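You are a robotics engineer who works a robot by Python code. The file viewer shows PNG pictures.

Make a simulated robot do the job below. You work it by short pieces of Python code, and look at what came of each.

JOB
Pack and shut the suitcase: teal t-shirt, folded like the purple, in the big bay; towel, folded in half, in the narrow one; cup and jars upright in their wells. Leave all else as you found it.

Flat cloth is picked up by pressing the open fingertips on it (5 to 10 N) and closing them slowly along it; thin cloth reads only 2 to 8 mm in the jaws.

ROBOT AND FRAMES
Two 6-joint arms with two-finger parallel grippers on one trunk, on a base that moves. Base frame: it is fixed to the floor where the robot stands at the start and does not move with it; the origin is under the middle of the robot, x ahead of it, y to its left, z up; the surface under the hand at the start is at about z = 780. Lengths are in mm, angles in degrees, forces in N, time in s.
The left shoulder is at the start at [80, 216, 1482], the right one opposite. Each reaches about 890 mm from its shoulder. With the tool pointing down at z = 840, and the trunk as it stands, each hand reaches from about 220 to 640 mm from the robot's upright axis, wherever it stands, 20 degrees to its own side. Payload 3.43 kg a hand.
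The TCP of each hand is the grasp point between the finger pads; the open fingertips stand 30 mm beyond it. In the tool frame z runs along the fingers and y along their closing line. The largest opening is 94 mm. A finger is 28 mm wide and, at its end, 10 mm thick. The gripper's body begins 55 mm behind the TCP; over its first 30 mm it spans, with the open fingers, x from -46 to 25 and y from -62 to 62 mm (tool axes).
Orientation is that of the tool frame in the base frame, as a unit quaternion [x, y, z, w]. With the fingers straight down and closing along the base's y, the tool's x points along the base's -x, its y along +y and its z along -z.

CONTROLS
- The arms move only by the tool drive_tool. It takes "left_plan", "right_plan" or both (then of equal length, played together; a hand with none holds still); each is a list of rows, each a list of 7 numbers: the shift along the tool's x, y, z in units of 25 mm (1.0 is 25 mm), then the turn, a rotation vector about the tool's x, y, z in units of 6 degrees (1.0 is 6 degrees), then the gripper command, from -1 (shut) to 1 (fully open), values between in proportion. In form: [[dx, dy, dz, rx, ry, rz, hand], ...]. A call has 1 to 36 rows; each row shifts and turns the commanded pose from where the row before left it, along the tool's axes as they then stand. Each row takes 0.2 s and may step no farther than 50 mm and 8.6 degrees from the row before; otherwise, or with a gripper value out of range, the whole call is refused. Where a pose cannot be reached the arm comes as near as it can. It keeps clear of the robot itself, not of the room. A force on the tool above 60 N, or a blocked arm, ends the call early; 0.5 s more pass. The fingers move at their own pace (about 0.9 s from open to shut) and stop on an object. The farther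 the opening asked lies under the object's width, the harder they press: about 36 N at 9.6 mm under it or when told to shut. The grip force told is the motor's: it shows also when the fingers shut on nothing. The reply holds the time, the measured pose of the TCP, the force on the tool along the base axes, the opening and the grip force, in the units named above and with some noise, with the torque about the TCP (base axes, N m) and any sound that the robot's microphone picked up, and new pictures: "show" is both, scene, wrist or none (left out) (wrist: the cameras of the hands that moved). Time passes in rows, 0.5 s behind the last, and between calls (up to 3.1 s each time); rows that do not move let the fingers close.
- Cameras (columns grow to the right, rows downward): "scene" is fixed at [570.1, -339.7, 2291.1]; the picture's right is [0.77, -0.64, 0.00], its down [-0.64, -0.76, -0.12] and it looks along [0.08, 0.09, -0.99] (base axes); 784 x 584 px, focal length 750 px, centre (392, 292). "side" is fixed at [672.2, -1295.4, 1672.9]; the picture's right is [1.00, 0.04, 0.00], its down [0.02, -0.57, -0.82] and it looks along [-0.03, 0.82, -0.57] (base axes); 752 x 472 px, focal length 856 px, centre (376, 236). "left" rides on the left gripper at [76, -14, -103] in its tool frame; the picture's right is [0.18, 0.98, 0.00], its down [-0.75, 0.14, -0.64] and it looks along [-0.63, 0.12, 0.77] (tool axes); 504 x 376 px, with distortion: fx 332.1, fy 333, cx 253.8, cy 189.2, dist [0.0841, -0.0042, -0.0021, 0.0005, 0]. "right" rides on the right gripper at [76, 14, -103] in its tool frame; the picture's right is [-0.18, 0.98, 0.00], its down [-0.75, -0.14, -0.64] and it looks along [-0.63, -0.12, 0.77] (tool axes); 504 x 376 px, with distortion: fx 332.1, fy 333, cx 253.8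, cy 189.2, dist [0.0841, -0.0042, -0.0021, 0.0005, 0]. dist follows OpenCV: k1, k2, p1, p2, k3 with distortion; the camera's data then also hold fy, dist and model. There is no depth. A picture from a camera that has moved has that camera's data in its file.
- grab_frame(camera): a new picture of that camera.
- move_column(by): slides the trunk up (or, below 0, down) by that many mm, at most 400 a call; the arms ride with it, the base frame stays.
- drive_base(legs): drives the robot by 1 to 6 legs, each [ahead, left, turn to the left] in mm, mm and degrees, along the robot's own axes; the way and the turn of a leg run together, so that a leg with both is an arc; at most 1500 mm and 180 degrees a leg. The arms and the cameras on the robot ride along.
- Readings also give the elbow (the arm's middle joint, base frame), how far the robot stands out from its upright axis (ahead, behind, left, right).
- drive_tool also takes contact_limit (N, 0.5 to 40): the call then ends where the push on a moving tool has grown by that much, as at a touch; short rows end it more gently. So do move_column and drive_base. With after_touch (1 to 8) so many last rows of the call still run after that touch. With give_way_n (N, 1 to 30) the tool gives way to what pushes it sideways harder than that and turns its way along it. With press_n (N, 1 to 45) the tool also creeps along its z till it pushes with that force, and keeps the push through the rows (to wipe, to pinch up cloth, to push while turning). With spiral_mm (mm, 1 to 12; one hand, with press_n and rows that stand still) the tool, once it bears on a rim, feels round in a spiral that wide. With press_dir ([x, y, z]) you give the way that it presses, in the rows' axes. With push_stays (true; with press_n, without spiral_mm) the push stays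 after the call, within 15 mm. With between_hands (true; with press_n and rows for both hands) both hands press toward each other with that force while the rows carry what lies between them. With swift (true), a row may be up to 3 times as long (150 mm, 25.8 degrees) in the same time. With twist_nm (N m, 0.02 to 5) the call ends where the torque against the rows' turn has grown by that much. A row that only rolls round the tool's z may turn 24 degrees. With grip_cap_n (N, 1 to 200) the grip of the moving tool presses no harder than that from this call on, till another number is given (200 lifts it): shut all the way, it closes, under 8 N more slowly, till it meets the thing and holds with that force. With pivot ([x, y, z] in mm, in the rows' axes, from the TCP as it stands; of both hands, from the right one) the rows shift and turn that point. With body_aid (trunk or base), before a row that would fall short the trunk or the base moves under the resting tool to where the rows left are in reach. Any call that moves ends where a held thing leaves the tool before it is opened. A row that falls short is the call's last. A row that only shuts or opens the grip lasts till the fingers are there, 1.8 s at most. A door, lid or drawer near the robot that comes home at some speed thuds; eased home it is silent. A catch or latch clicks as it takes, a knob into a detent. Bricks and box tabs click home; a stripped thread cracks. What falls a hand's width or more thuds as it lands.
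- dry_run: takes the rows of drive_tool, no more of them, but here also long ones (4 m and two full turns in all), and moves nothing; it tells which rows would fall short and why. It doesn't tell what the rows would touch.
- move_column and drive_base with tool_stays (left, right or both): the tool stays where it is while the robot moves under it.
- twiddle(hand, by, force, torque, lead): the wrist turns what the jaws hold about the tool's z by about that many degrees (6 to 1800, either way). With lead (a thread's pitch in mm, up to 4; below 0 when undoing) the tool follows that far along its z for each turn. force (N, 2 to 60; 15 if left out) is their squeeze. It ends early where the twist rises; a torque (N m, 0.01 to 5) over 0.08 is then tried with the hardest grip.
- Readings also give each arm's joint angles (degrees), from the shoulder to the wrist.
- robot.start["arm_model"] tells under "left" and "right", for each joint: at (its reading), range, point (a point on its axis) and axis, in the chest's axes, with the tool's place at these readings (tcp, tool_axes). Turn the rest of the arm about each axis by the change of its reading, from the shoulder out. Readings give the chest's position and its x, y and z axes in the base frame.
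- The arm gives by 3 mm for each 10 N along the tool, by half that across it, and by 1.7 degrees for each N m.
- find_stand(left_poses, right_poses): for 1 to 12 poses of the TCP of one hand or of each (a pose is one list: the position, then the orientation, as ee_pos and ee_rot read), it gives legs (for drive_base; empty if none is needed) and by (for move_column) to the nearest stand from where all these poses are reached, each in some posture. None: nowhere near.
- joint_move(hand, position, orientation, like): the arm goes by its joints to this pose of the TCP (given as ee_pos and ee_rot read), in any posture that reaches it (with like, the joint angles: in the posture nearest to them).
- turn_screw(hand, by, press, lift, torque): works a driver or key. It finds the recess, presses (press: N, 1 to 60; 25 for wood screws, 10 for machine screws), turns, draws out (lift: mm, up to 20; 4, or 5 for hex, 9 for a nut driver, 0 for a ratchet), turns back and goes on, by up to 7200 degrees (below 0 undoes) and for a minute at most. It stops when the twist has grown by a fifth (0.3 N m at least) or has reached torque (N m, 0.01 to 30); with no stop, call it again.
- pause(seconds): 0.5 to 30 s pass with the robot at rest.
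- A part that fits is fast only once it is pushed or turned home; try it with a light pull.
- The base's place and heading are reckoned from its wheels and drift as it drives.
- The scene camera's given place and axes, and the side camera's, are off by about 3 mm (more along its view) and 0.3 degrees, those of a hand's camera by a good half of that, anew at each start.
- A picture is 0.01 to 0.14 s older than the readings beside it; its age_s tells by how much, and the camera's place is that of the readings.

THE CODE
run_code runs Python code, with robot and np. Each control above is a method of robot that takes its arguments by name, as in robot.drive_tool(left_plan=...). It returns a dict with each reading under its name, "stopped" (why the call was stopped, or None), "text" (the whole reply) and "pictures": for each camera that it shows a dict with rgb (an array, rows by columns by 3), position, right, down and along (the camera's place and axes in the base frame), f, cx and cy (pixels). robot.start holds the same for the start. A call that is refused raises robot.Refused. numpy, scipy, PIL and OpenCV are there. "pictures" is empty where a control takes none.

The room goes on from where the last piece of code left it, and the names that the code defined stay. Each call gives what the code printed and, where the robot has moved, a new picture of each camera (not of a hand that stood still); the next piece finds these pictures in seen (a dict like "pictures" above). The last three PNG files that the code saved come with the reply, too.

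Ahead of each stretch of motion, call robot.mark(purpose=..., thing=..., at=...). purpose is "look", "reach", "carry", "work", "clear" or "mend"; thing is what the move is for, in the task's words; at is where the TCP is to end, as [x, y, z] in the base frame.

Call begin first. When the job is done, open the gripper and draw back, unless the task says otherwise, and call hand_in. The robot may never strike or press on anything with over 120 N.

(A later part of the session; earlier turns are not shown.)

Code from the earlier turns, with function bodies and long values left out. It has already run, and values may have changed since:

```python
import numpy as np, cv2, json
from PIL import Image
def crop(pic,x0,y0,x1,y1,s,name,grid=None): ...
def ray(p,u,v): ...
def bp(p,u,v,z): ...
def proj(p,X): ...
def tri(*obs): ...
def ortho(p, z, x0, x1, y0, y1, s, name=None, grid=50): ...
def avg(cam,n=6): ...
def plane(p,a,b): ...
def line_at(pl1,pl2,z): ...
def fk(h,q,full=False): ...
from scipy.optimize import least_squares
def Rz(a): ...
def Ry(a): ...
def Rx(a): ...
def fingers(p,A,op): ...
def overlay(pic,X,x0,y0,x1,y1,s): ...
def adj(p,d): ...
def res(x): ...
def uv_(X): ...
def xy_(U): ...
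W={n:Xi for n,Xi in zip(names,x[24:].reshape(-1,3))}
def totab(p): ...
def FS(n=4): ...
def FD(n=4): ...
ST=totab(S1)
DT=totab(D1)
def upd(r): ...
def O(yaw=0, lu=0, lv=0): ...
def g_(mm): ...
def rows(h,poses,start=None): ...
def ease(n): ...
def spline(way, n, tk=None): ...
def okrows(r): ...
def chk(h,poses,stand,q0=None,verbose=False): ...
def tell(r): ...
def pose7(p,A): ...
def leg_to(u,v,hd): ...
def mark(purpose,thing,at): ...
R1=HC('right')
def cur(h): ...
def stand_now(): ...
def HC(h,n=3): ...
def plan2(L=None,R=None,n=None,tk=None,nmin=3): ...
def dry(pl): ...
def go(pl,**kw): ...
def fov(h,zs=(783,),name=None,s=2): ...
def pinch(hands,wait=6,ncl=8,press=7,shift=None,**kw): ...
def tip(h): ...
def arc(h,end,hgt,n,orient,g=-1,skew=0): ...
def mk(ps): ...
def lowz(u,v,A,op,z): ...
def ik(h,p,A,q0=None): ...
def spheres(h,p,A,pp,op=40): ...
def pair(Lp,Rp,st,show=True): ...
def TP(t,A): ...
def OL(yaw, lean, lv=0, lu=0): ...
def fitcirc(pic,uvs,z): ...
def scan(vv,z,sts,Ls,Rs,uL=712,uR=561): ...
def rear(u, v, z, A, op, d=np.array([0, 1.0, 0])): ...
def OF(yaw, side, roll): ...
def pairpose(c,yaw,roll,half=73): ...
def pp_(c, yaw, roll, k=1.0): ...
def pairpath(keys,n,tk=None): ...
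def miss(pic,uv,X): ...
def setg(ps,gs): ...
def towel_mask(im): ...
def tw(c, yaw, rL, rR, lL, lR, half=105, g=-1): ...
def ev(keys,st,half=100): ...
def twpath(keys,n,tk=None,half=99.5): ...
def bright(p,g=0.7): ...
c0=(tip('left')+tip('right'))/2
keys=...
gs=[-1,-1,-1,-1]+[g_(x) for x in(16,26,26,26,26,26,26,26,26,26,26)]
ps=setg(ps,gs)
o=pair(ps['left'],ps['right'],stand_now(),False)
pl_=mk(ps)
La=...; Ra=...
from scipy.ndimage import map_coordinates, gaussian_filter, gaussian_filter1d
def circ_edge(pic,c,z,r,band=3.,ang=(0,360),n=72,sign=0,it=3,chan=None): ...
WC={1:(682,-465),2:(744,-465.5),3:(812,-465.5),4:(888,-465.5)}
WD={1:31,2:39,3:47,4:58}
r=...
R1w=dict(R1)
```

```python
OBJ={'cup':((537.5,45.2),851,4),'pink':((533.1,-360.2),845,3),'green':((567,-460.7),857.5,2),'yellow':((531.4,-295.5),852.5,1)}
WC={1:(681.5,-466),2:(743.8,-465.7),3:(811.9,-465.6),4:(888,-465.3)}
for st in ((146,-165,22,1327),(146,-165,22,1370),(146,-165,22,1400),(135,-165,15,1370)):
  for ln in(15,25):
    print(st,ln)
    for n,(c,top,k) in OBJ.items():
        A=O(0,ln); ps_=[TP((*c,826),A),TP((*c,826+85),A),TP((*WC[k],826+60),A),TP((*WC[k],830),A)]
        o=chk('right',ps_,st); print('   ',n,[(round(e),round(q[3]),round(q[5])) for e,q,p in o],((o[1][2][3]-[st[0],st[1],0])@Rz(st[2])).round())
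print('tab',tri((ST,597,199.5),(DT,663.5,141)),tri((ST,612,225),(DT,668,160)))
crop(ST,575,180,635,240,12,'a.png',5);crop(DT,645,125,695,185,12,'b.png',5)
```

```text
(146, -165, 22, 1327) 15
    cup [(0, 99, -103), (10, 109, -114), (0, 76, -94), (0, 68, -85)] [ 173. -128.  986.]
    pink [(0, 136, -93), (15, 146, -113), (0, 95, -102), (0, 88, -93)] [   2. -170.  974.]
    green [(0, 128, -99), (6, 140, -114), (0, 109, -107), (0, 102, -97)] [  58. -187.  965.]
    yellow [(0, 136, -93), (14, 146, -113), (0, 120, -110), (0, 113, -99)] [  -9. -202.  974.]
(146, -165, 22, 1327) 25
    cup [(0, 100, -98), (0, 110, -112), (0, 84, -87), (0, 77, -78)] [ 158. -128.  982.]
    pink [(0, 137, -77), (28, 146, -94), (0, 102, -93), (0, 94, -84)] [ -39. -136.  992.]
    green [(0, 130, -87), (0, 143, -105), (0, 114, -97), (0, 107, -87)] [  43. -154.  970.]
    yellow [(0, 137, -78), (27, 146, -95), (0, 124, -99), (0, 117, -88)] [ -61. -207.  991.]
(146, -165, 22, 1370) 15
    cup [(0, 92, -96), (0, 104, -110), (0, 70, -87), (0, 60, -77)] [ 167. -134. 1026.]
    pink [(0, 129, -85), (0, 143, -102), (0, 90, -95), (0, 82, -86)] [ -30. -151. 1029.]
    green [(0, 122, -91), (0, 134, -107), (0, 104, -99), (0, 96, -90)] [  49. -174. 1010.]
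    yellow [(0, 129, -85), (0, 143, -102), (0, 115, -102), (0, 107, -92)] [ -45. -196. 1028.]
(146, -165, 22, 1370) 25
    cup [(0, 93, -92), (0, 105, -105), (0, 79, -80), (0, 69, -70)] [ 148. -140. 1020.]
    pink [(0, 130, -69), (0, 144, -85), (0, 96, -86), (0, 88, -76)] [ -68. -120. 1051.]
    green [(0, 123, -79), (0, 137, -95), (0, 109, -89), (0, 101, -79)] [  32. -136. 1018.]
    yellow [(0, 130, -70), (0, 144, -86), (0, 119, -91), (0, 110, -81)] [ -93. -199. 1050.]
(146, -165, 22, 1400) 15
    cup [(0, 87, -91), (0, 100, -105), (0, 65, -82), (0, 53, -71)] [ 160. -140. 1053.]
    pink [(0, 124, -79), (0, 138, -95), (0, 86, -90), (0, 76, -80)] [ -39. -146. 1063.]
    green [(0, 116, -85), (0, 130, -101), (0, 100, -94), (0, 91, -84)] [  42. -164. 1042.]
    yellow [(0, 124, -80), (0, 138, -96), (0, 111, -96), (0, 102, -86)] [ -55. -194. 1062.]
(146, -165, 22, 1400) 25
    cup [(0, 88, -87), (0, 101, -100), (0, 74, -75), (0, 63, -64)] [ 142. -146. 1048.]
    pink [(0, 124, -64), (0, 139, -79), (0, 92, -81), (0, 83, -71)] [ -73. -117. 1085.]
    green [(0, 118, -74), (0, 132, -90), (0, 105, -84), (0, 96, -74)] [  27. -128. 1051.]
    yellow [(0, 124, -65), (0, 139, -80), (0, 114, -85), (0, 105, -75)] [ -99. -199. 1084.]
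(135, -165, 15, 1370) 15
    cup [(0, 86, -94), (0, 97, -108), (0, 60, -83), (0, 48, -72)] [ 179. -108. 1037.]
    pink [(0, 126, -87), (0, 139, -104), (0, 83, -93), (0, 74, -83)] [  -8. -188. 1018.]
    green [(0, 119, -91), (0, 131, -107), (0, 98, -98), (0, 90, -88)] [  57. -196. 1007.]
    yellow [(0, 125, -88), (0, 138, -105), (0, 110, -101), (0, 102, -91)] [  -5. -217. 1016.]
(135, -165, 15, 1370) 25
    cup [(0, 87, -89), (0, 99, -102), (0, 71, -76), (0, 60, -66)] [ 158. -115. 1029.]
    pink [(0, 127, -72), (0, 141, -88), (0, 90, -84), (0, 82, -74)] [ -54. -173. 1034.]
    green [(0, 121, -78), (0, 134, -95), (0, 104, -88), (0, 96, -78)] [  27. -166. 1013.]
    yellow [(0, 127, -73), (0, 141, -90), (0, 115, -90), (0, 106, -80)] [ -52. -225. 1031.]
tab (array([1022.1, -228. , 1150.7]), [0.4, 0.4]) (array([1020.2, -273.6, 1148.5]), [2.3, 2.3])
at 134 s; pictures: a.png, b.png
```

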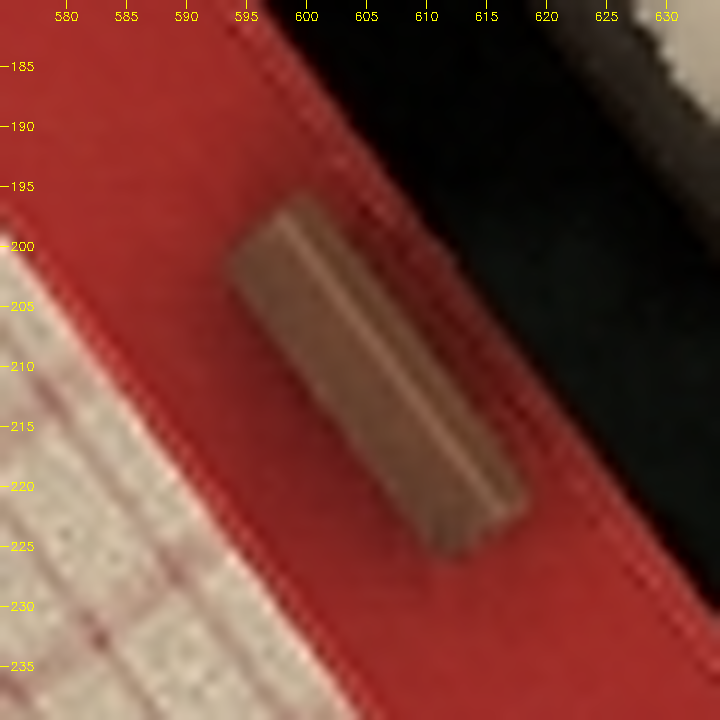

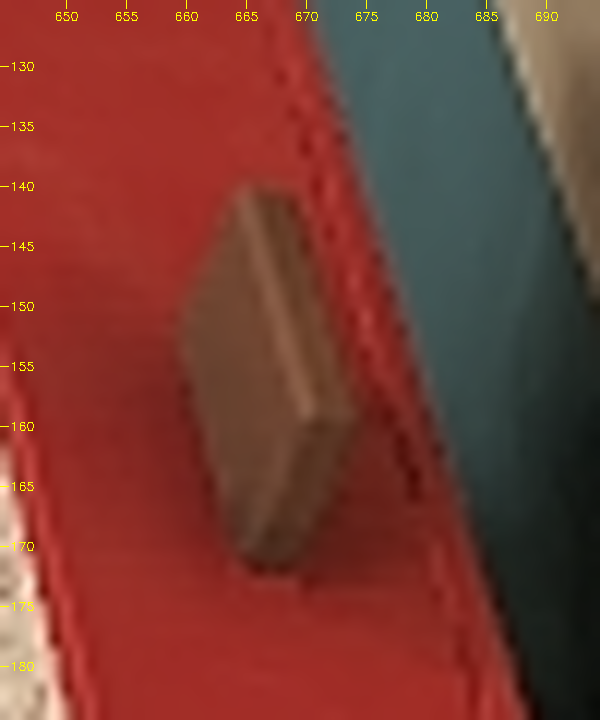

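```python
st=(140,-165,12,1382)
for n,(c,top,k) in OBJ.items():
    A=O(0,15); ps_=[TP((*c,826),A),TP((*c,826+85),A),TP((*WC[k],826+60),A),TP((*WC[k],830),A)]
    o=chk('right',ps_,st); print('   ',n,[(round(e),round(q[3]),round(q[5])) for e,q,p in o],((o[1][2][3]-[st[0],st[1],0])@Rz(st[2])).round())
o=chk('right',[TP((1022,-251,1143),O(0,35)),TP((1022,-251,1143),O(0,42)),TP((920,-251,1152),O(0,50)),TP((720,-251,1062),O(0,55)),TP((622,-251,853),O(0,52))],st); print([(round(e),round(q[3]),round(q[5])) for e,q,p in o])
lg=leg_to(140,-165,12); print(lg)
mark('reach','cup',(537,45,858))
r=tell(robot.drive_base(legs=[lg])); print(stand_now())
if r['stopped'] is None: r=tell(robot.move_column(by=1382-stand_now()[3])); print(stand_now())
S=FS();D=FD();La=HC('left');Ra=HC('right')
```

```text
cup [(0, 82, -91), (0, 94, -105), (0, 57, -80), (0, 43, -69)] [ 176. -100. 1050.]
    pink [(0, 123, -85), (0, 137, -101), (0, 80, -90), (0, 71, -80)] [ -10. -196. 1030.]
    green [(0, 117, -88), (0, 129, -104), (0, 96, -95), (0, 88, -86)] [  52. -197. 1020.]
    yellow [(0, 122, -86), (0, 136, -102), (0, 108, -98), (0, 100, -88)] [  -3. -223. 1028.]
[(0, 56, -81), (0, 64, -77), (0, 100, -85), (0, 133, -78), (0, 114, -48)]
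[-11.006974320654596, 81.71624463310091, 31.709384117697063]
stopped: None clock 136.0
  left [826.3  70.  908.3] z-axis [ 0.258  0.163 -0.952] y [ 0.52 -0.86 -0.01] F [2.4, 0.5, -1.3] open 26.2 grip 0.1
  right [665.3 -38.1 908.8] z-axis [-0.053  0.325 -0.944] y [-0.49  0.82  0.31] F [0.3, 0.7, -0.9] open 26.2 grip 0.0
(140.09049121282527, -166.26373343684008, 11.275816252942676, 1326.1)
stopped: None clock 137.3
  left [825.6  71.6 964.2] z-axis [ 0.257  0.16  -0.953] y [ 0.52 -0.86 -0.  ] F [0.3, -1.9, 1.5] open 26.2 grip 0.0
  right [664.3 -36.3 963.9] z-axis [-0.055  0.324 -0.944] y [-0.49  0.82  0.31] F [-0.1, -0.8, -1.7] open 26.2 grip 0.1
(139.3079472632938, -164.4313511167301, 11.298621242608306, 1382.3)
at 137 s; pictures: scene, right, left, side
```

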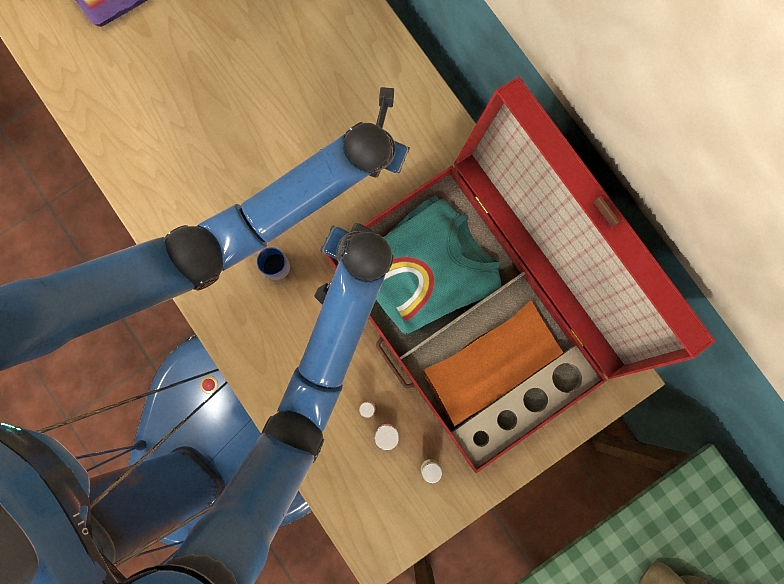

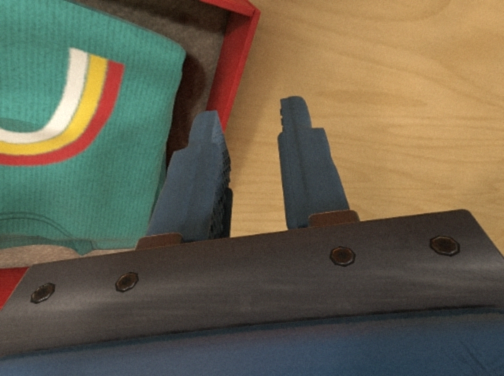

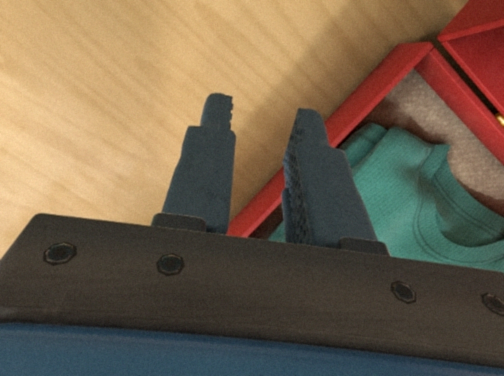

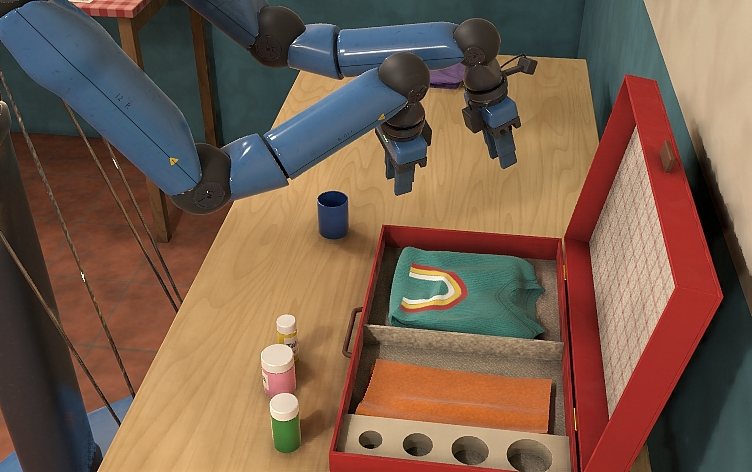

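```python
print('front left',bp(Ra,261,12,830).round(1),uv_(W['case front left']).round(1))
print('back left',bp(La,431,41,830).round(1),uv_(W['case back left']).round(1))
S=FS(8); ortho(bright(S),790,610,970,-530,30,2.6,'a.png')
crop(bright(La),300,20,504,260,4,'b.png',20)
```

```text
front left [633.4   6.1 830. ] [633.3   5.7 829.8]
back left [946.3   4.  830. ] [941.5   6.  830.3]
at 137 s; pictures: a.png, b.png
```

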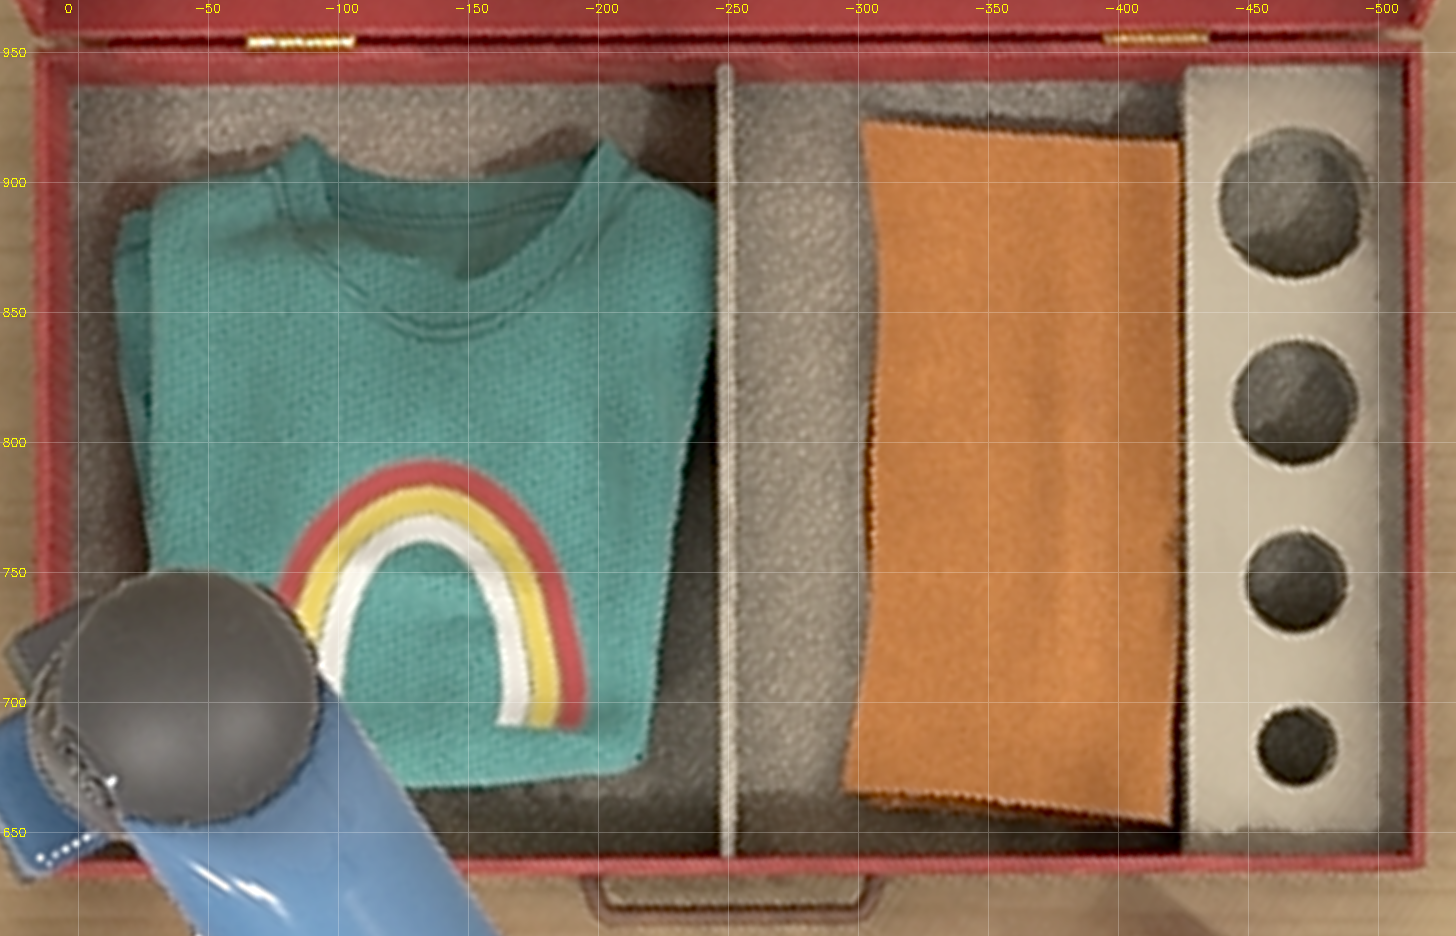

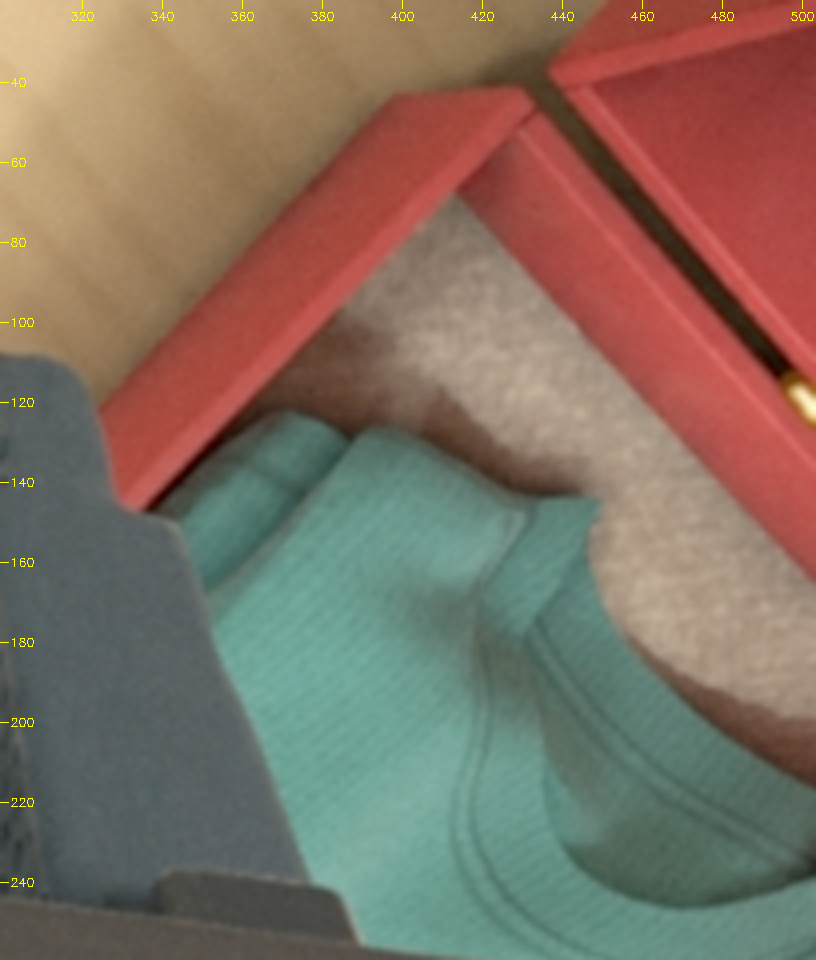

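```python
AJ=O(0,15)
Lw=[(np.array([680,230,985.]),Rz(25)@O(-149,22),g_(60)),(np.array([470,330,990.]),Rz(42)@O(-149,30),1.)]
Rw=[(np.array([590,15,950.]),O(14,11,-8),g_(70)),(*TP((539.5,45.2,895),AJ),g_(76)),(*TP((539.5,45.2,868),AJ),g_(76))]
pl_,ps=plan2(L=Lw,R=Rw,nmin=14)
o=pair(ps['left'],ps['right'],stand_now(),False); print([x[:3]+x[5:6] for x in o])
r=dry(pl_)
def zoom(pic,X,half,s,name=None,circles=()):
    c=proj(pic,X); x0=int(np.clip(c[0]-half,0,pic['rgb'].shape[1]-2*half));y0=int(np.clip(c[1]-half,0,pic['rgb'].shape[0]-2*half))
    im=cv2.resize(bright(pic)['rgb'][y0:y0+2*half,x0:x0+2*half],None,fx=s,fy=s,interpolation=cv2.INTER_CUBIC)
    t=np.radians(np.arange(0,360,10))
    for (cc,z,d,col) in circles:
        for q in proj(pic,np.c_[cc[0]+d/2*np.cos(t),cc[1]+d/2*np.sin(t),np.full(36,z)]): cv2.circle(im,(int((q[0]-x0+.5)*s),int((q[1]-y0+.5)*s)),2,col,-1)
    if name: Image.fromarray(im).save(name)
    return im
if 'every row' in r['text'] and min(x[2] for x in o)>20:
    mark('reach','cup',(532,45,864)); go(pl_)
    Ra=HC('right',5)
    zoom(Ra,(537.5,45.2,820),130,4,'a.png',[((537.5,45.2),851,54,(255,0,0)),((537.5,45.2),780,52,(255,255,0))])
```

```text
[(0, 0, 36, -86), (0, 0, 41, -88), (0, 0, 47, -90), (0, 0, 56, -92), (0, 0, 65, -94), (0, 0, 75, -96), (0, 0, 83, -97), (0, 0, 88, -98), (0, 0, 83, -98), (0, 0, 79, -97), (0, 0, 83, -97), (0, 0, 96, -96), (0, 0, 111, -95), (0, 0, 122, -94)]
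14 rows; dry: every row is in reach
stopped: None clock 141.0
  left [469.6 329.9 990.2] z-axis [ 0.372  0.336 -0.865] y [ 0.9  -0.34  0.26] F [1.4, -1.8, -0.3] open 93.9 grip 0.0
  right [531.4  43.9 898.3] z-axis [ 0.258  0.001 -0.966] y [-0.  1.  0.] F [1.3, -0.9, -0.8] open 75.2 grip 0.1
{"left joints allow a turn about the tool's z of": [20.0, -320.0], "right joints allow a turn about the tool's z of": [110.0, -230.0]}
at 141 s; pictures: scene, right, left, side, a.png
```

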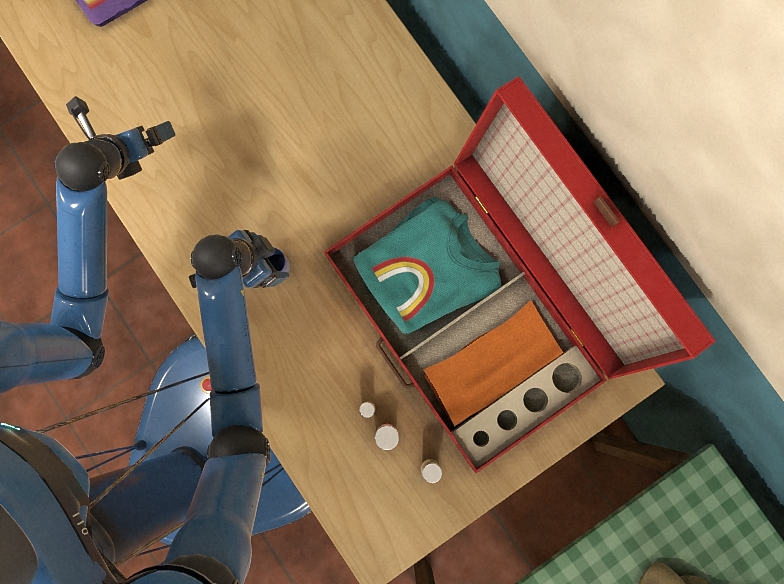

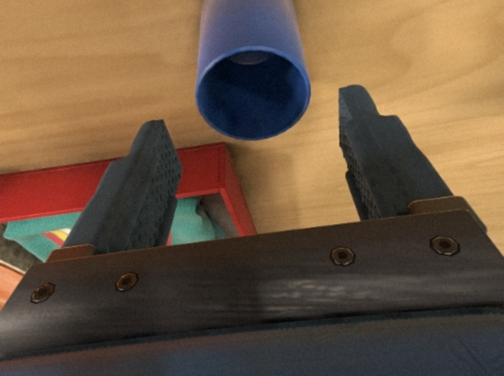

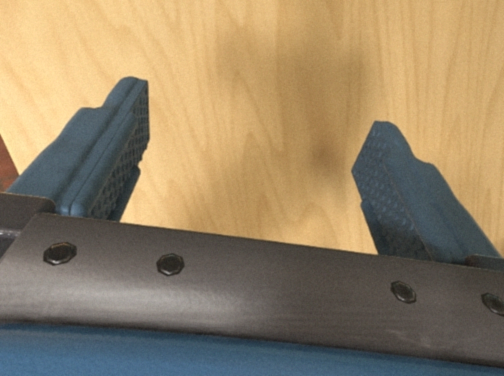

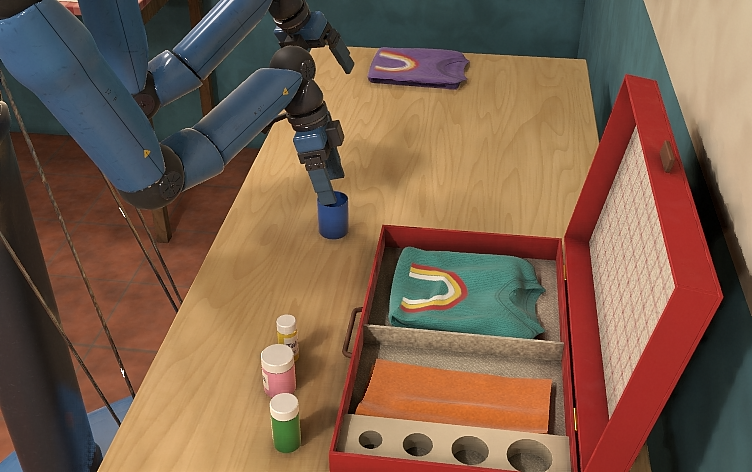

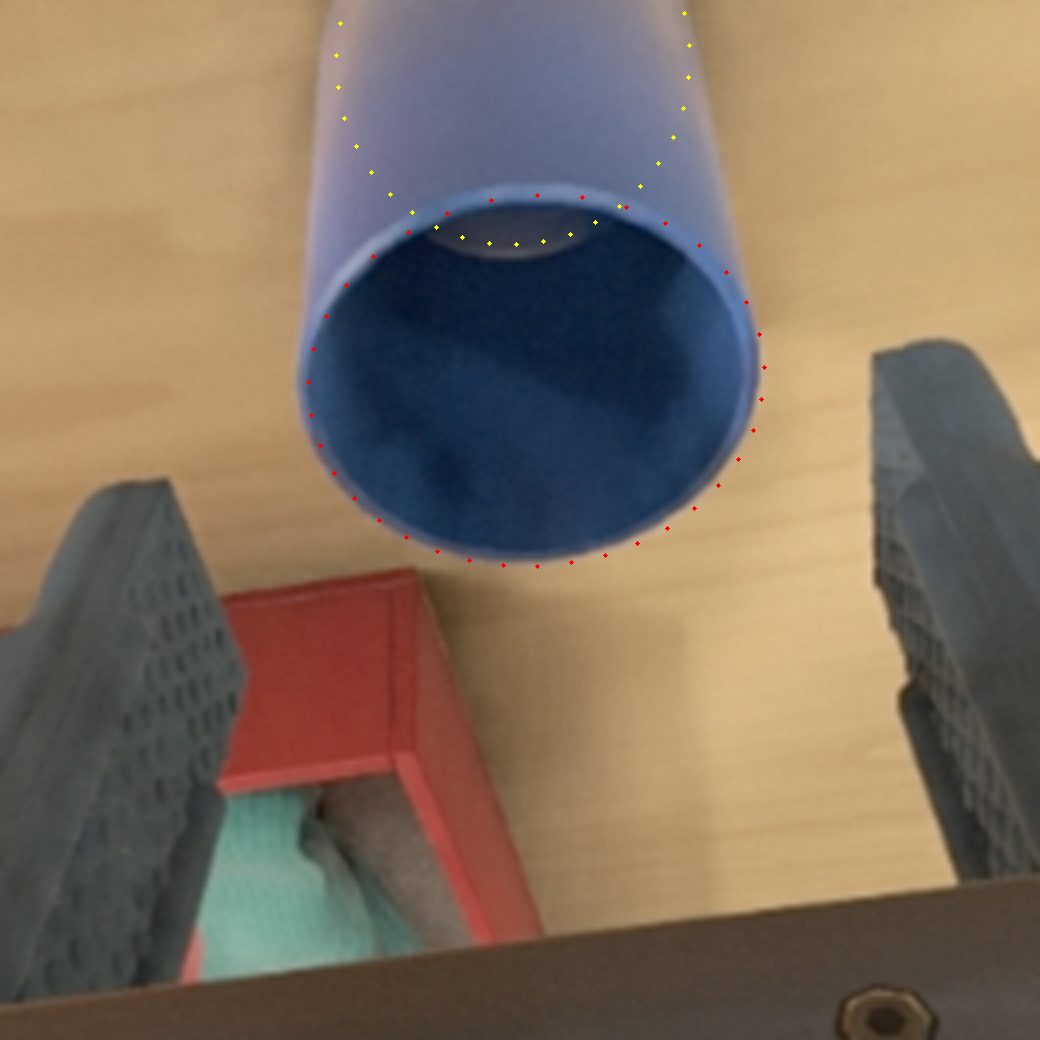

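```python
pl_,ps=plan2(R=[(*TP((538.3,44.3,833.5),AJ),g_(70))],n=4)
pl_['right_plan']+=[[0,0,0,0,0,0,-1]]
mark('reach','cup',ps['right'][-1][0]); go(pl_,grip_cap_n=12)
Ra=HC('right',5); print(tip('right'))
zoom(Ra,(537,44.3,830),130,4,'a.png',[((536.5,44.3),851,54.5,(255,0,0)),((536.5,44.3),780,54.5,(255,255,0))]);
```

```text
stopped: None clock 143.9
  left [469.6 329.9 990.1] z-axis [ 0.37   0.337 -0.865] y [ 0.91 -0.34  0.25] F [1.4, -2.0, -0.4] open 93.9 grip 0.0
  right [530.6  44.2 863. ] z-axis [ 0.26   0.001 -0.966] y [-0.  1.  0.] F [0.6, -1.1, -0.7] open 55.5 grip 9.8
{"right joints allow a turn about the tool's z of": [110.0, -230.0]}
[538.41360676  44.27664337 834.03223186]
at 144 s; pictures: scene, right, side, a.png
```

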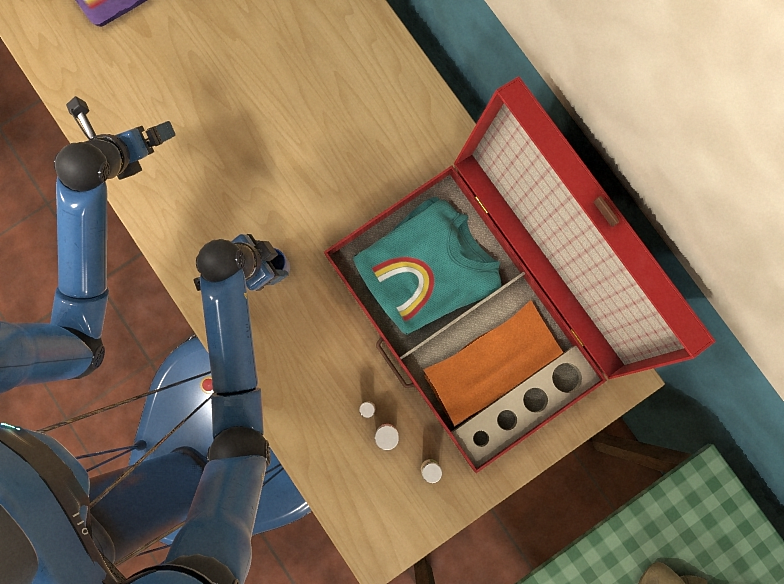

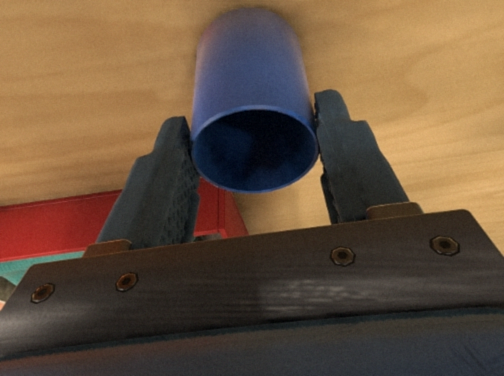

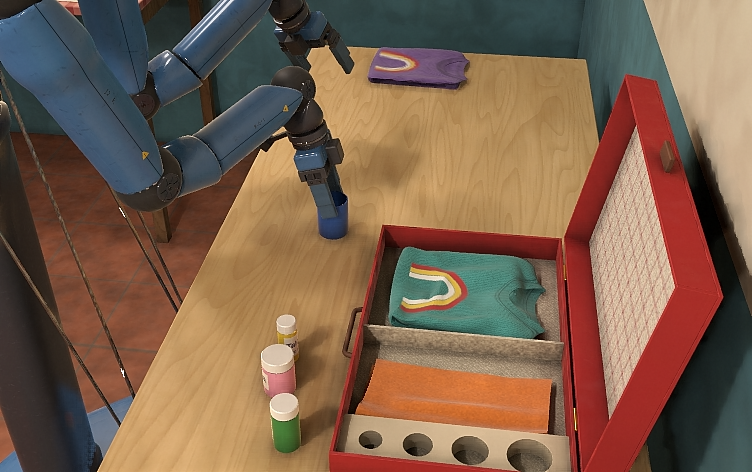

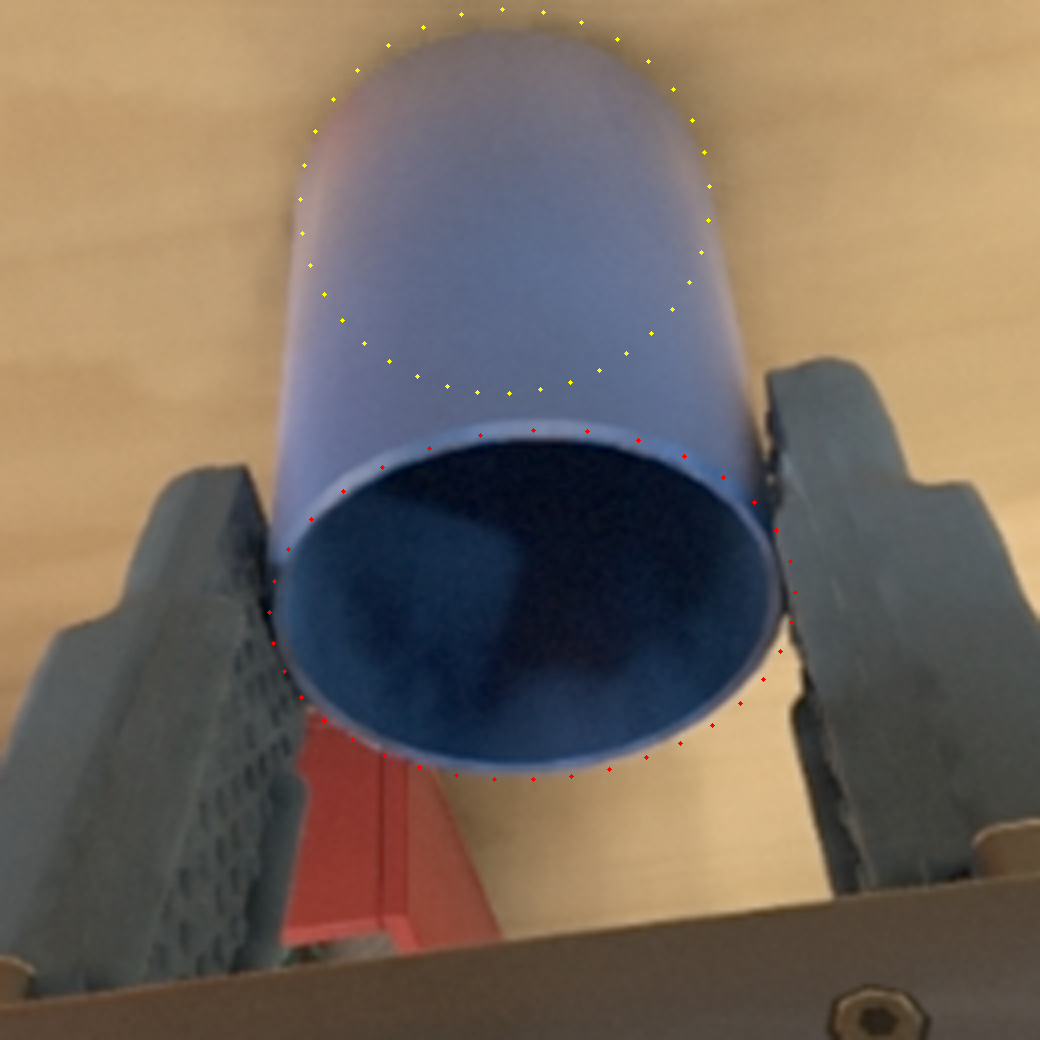

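```python
def carry(k,du,hb,above=25,via=None,n=None):
    t0=tip('right'); c=np.array(WC[k])+DW; e=np.array([c[0]-du,c[1],810.5+above+hb])
    way=[(*TP(t,AJ),-1) for t in via]+[(*TP(e,AJ),-1)]
    pl_,ps=plan2(R=way,n=n,nmin=8); r=dry(pl_)
    if 'every row' in r['text']: go(pl_)
DW=np.zeros(2)
mark('carry','cup',(881,-465,868))
carry(4,-.6,54,via=[(544,36,895),(610,-55,925),(760,-275,928),(875,-447,908)],n=22)
Ra=HC('right',5); t=tip('right'); print(t)
zoom(Ra,(875,-465,830),130,4,'a.png',[(WC[4],810.5,58.3,(255,0,0)),(t[:2]+[-.6,0],t[2]+15,54.5,(0,255,0)),(t[:2]+[-.6,0],t[2]-54,50,(255,255,0))]);
print(circ_edge(Ra,WC[4],810.5,29.1,ang=(110,250),band=4,sign=1))
```

```text
22 rows; dry: every row is in reach
stopped: None clock 148.9
  left [469.9 329.7 989.9] z-axis [ 0.37   0.337 -0.865] y [ 0.91 -0.34  0.25] F [1.4, -1.9, -0.2] open 93.9 grip 0.0
  right [ 880.7 -465.1  918.9] z-axis [ 0.258  0.001 -0.966] y [-0.  1.  0.] F [0.5, -0.6, -0.7] open 55.5 grip 9.9
{"right joints allow a turn about the tool's z of": [180.0, -160.0]}
[ 888.43273902 -465.09581553  889.91683111]
(array([ 871.1 , -488.25]), np.float64(11.39), 0.08, 28)
at 149 s; pictures: scene, right, side, a.png
```

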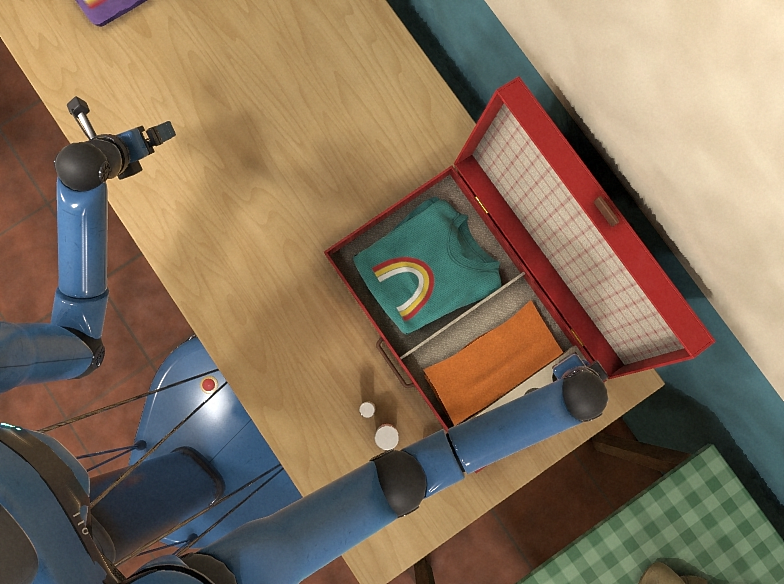

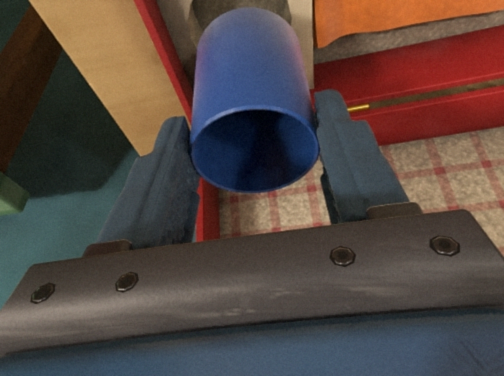

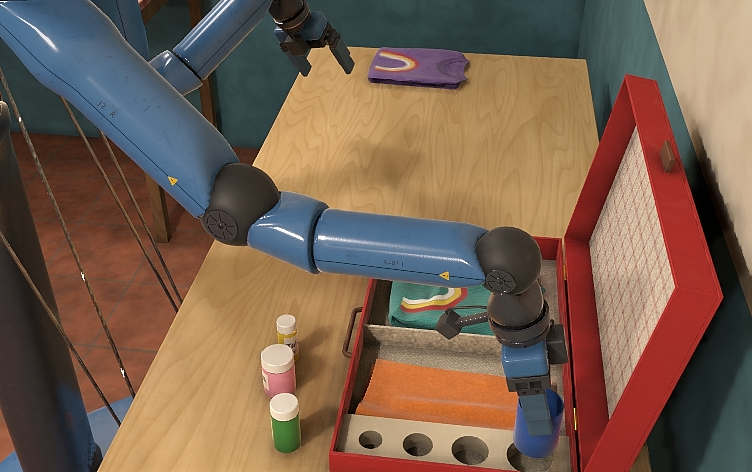

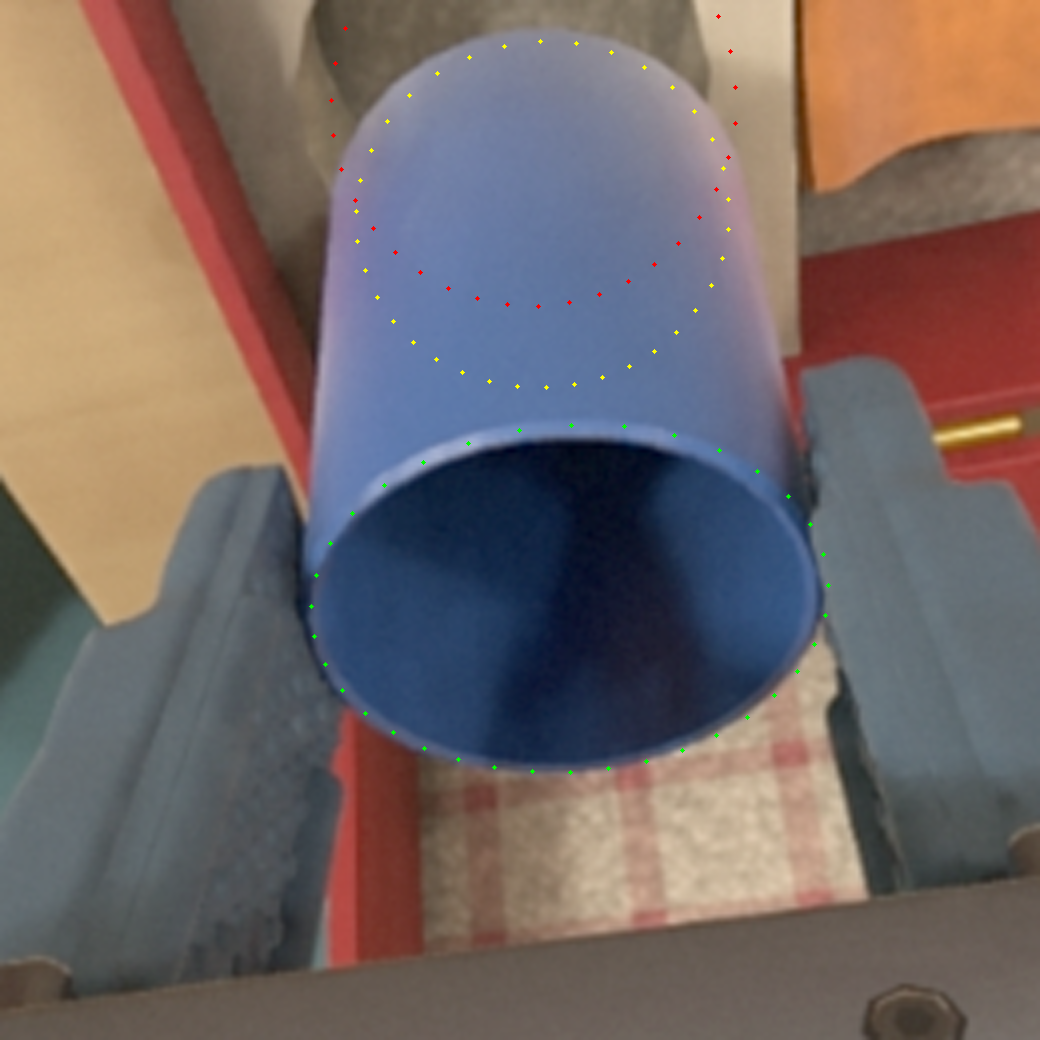

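```python
Ra=HC('right',8);D=FD(8)
ortho(bright(Ra),810.5,860,960,-520,-410,9,'a.png',grid=10)
t=tip('right')
zoom(D,(888,-465,850),50,9,'b.png',[(WC[4],810.5,58.3,(255,0,0)),(t[:2]+[-.6,0],t[2]+15,54.5,(0,255,0)),(t[:2]+[-.6,0],t[2]-50,54.5,(255,255,0))]);
ortho(bright(ST),810.5,860,960,-520,-410,9,'c.png',grid=10);
```

```text
at 149 s; pictures: a.png, b.png, c.png
```

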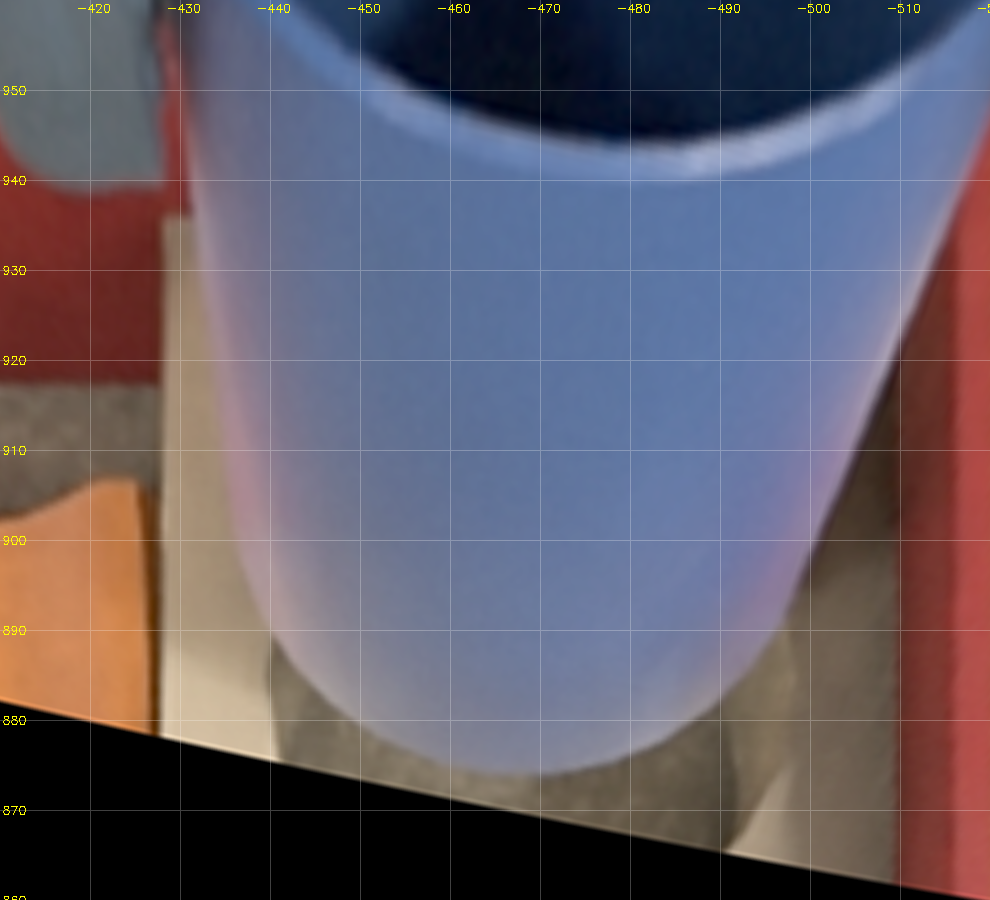

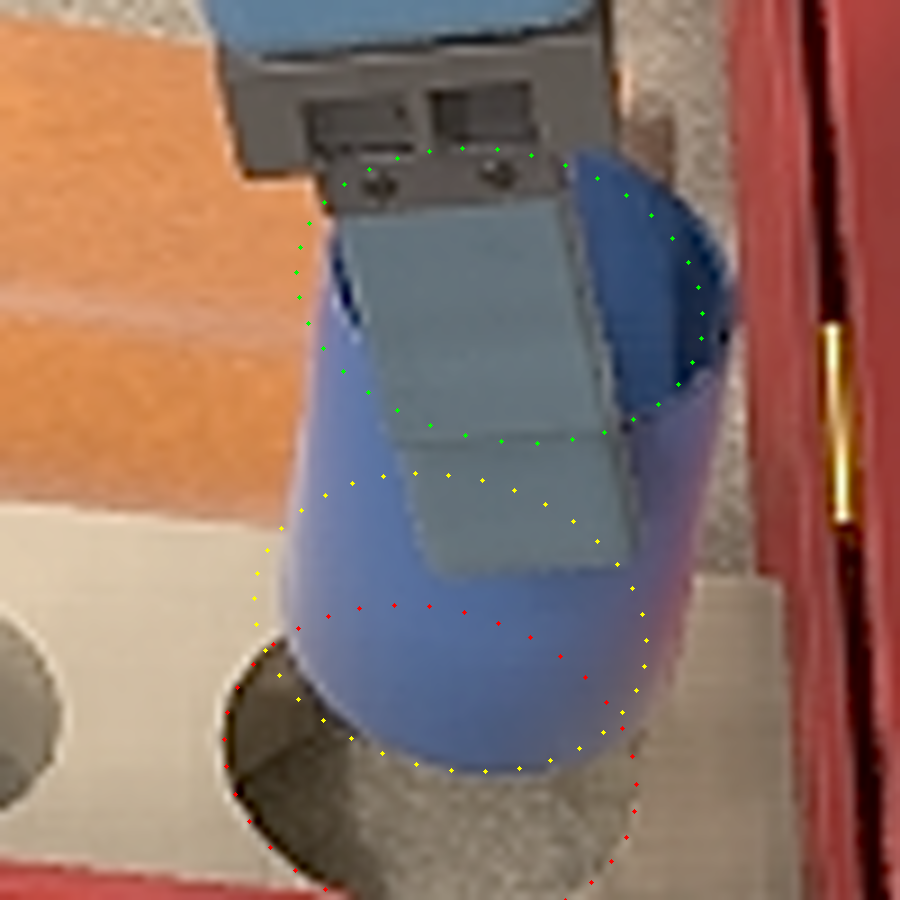

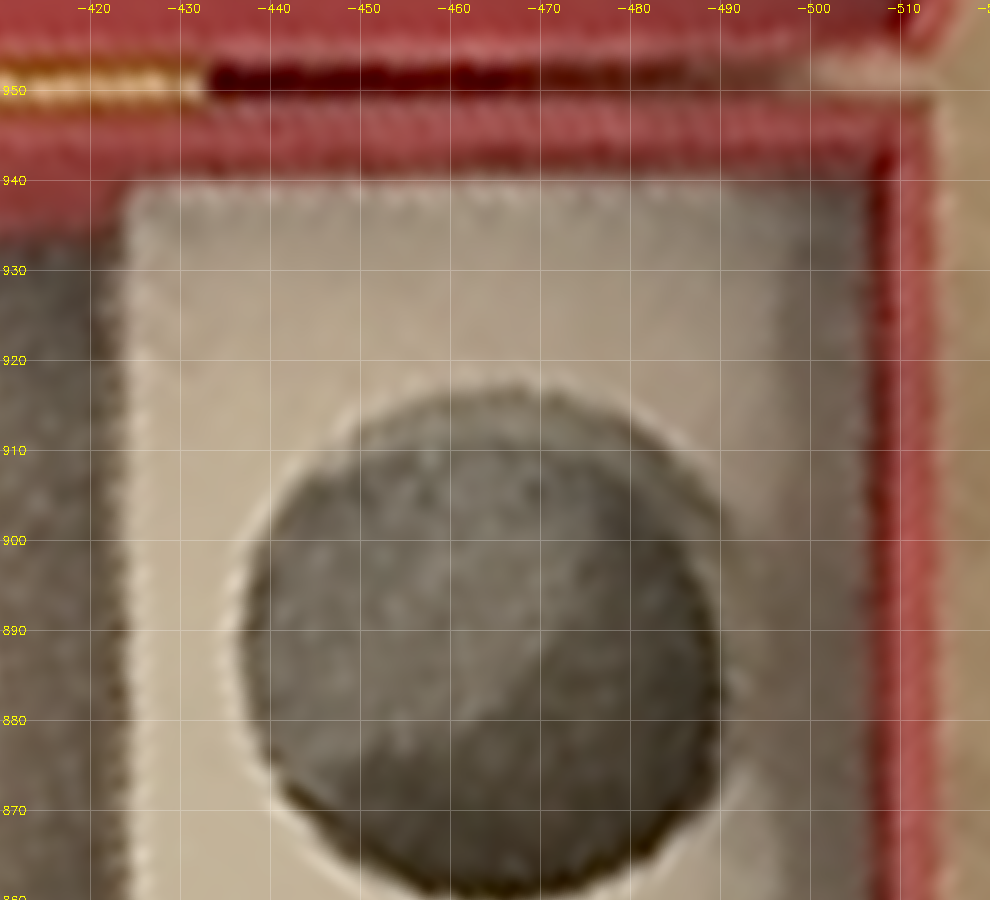

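```python
DW=np.array([-4.3,-3.6])
def seat(k,du,dv,hb,d=None,lim=6):
    c=np.array(WC[k])+(DW if d is None else d); x,y=c[0]-du,c[1]-dv
    go(plan2(R=[(*TP((x,y,810.5+5+hb),AJ),-1)],n=3)[0])
    t=tip('right'); zs=np.linspace(t[2],783+hb,8)[1:]
    p0,A=cur('right'); ps_=[(*TP((x,y,z),AJ),-1) for z in zs]
    r=go({'right_plan':rows('right',ps_)},contact_limit=lim); print('bottom at',round(tip('right')[2]-hb,1),tip('right').round(1)); return r
r=seat(4,-.6,0,54)
```

```text
stopped: None clock 149.8
  left [470.  329.6 989.9] z-axis [ 0.37   0.337 -0.865] y [ 0.91 -0.34  0.25] F [1.4, -1.9, -0.2] open 93.9 grip 0.1
  right [ 876.6 -469.3  898.4] z-axis [ 0.258  0.003 -0.966] y [-0.  1.  0.] F [0.6, -0.6, -0.5] open 55.5 grip 9.3
{"right joints allow a turn about the tool's z of": [180.0, -160.0]}
stopped: None clock 151.6
  left [469.6 329.8 990. ] z-axis [ 0.372  0.336 -0.865] y [ 0.9  -0.34  0.26] F [1.4, -2.0, -0.2] open 93.9 grip 0.0
  right [ 876.1 -468.8  867.8] z-axis [ 0.266 -0.006 -0.964] y [ 0.01  1.   -0.  ] F [1.3, 1.0, 0.0] open 55.5 grip 9.9
{"right joints allow a turn about the tool's z of": [180.0, -160.0]}
bottom at 784.9 [ 884.1 -469.   838.9]
at 152 s; pictures: scene, right, side
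```

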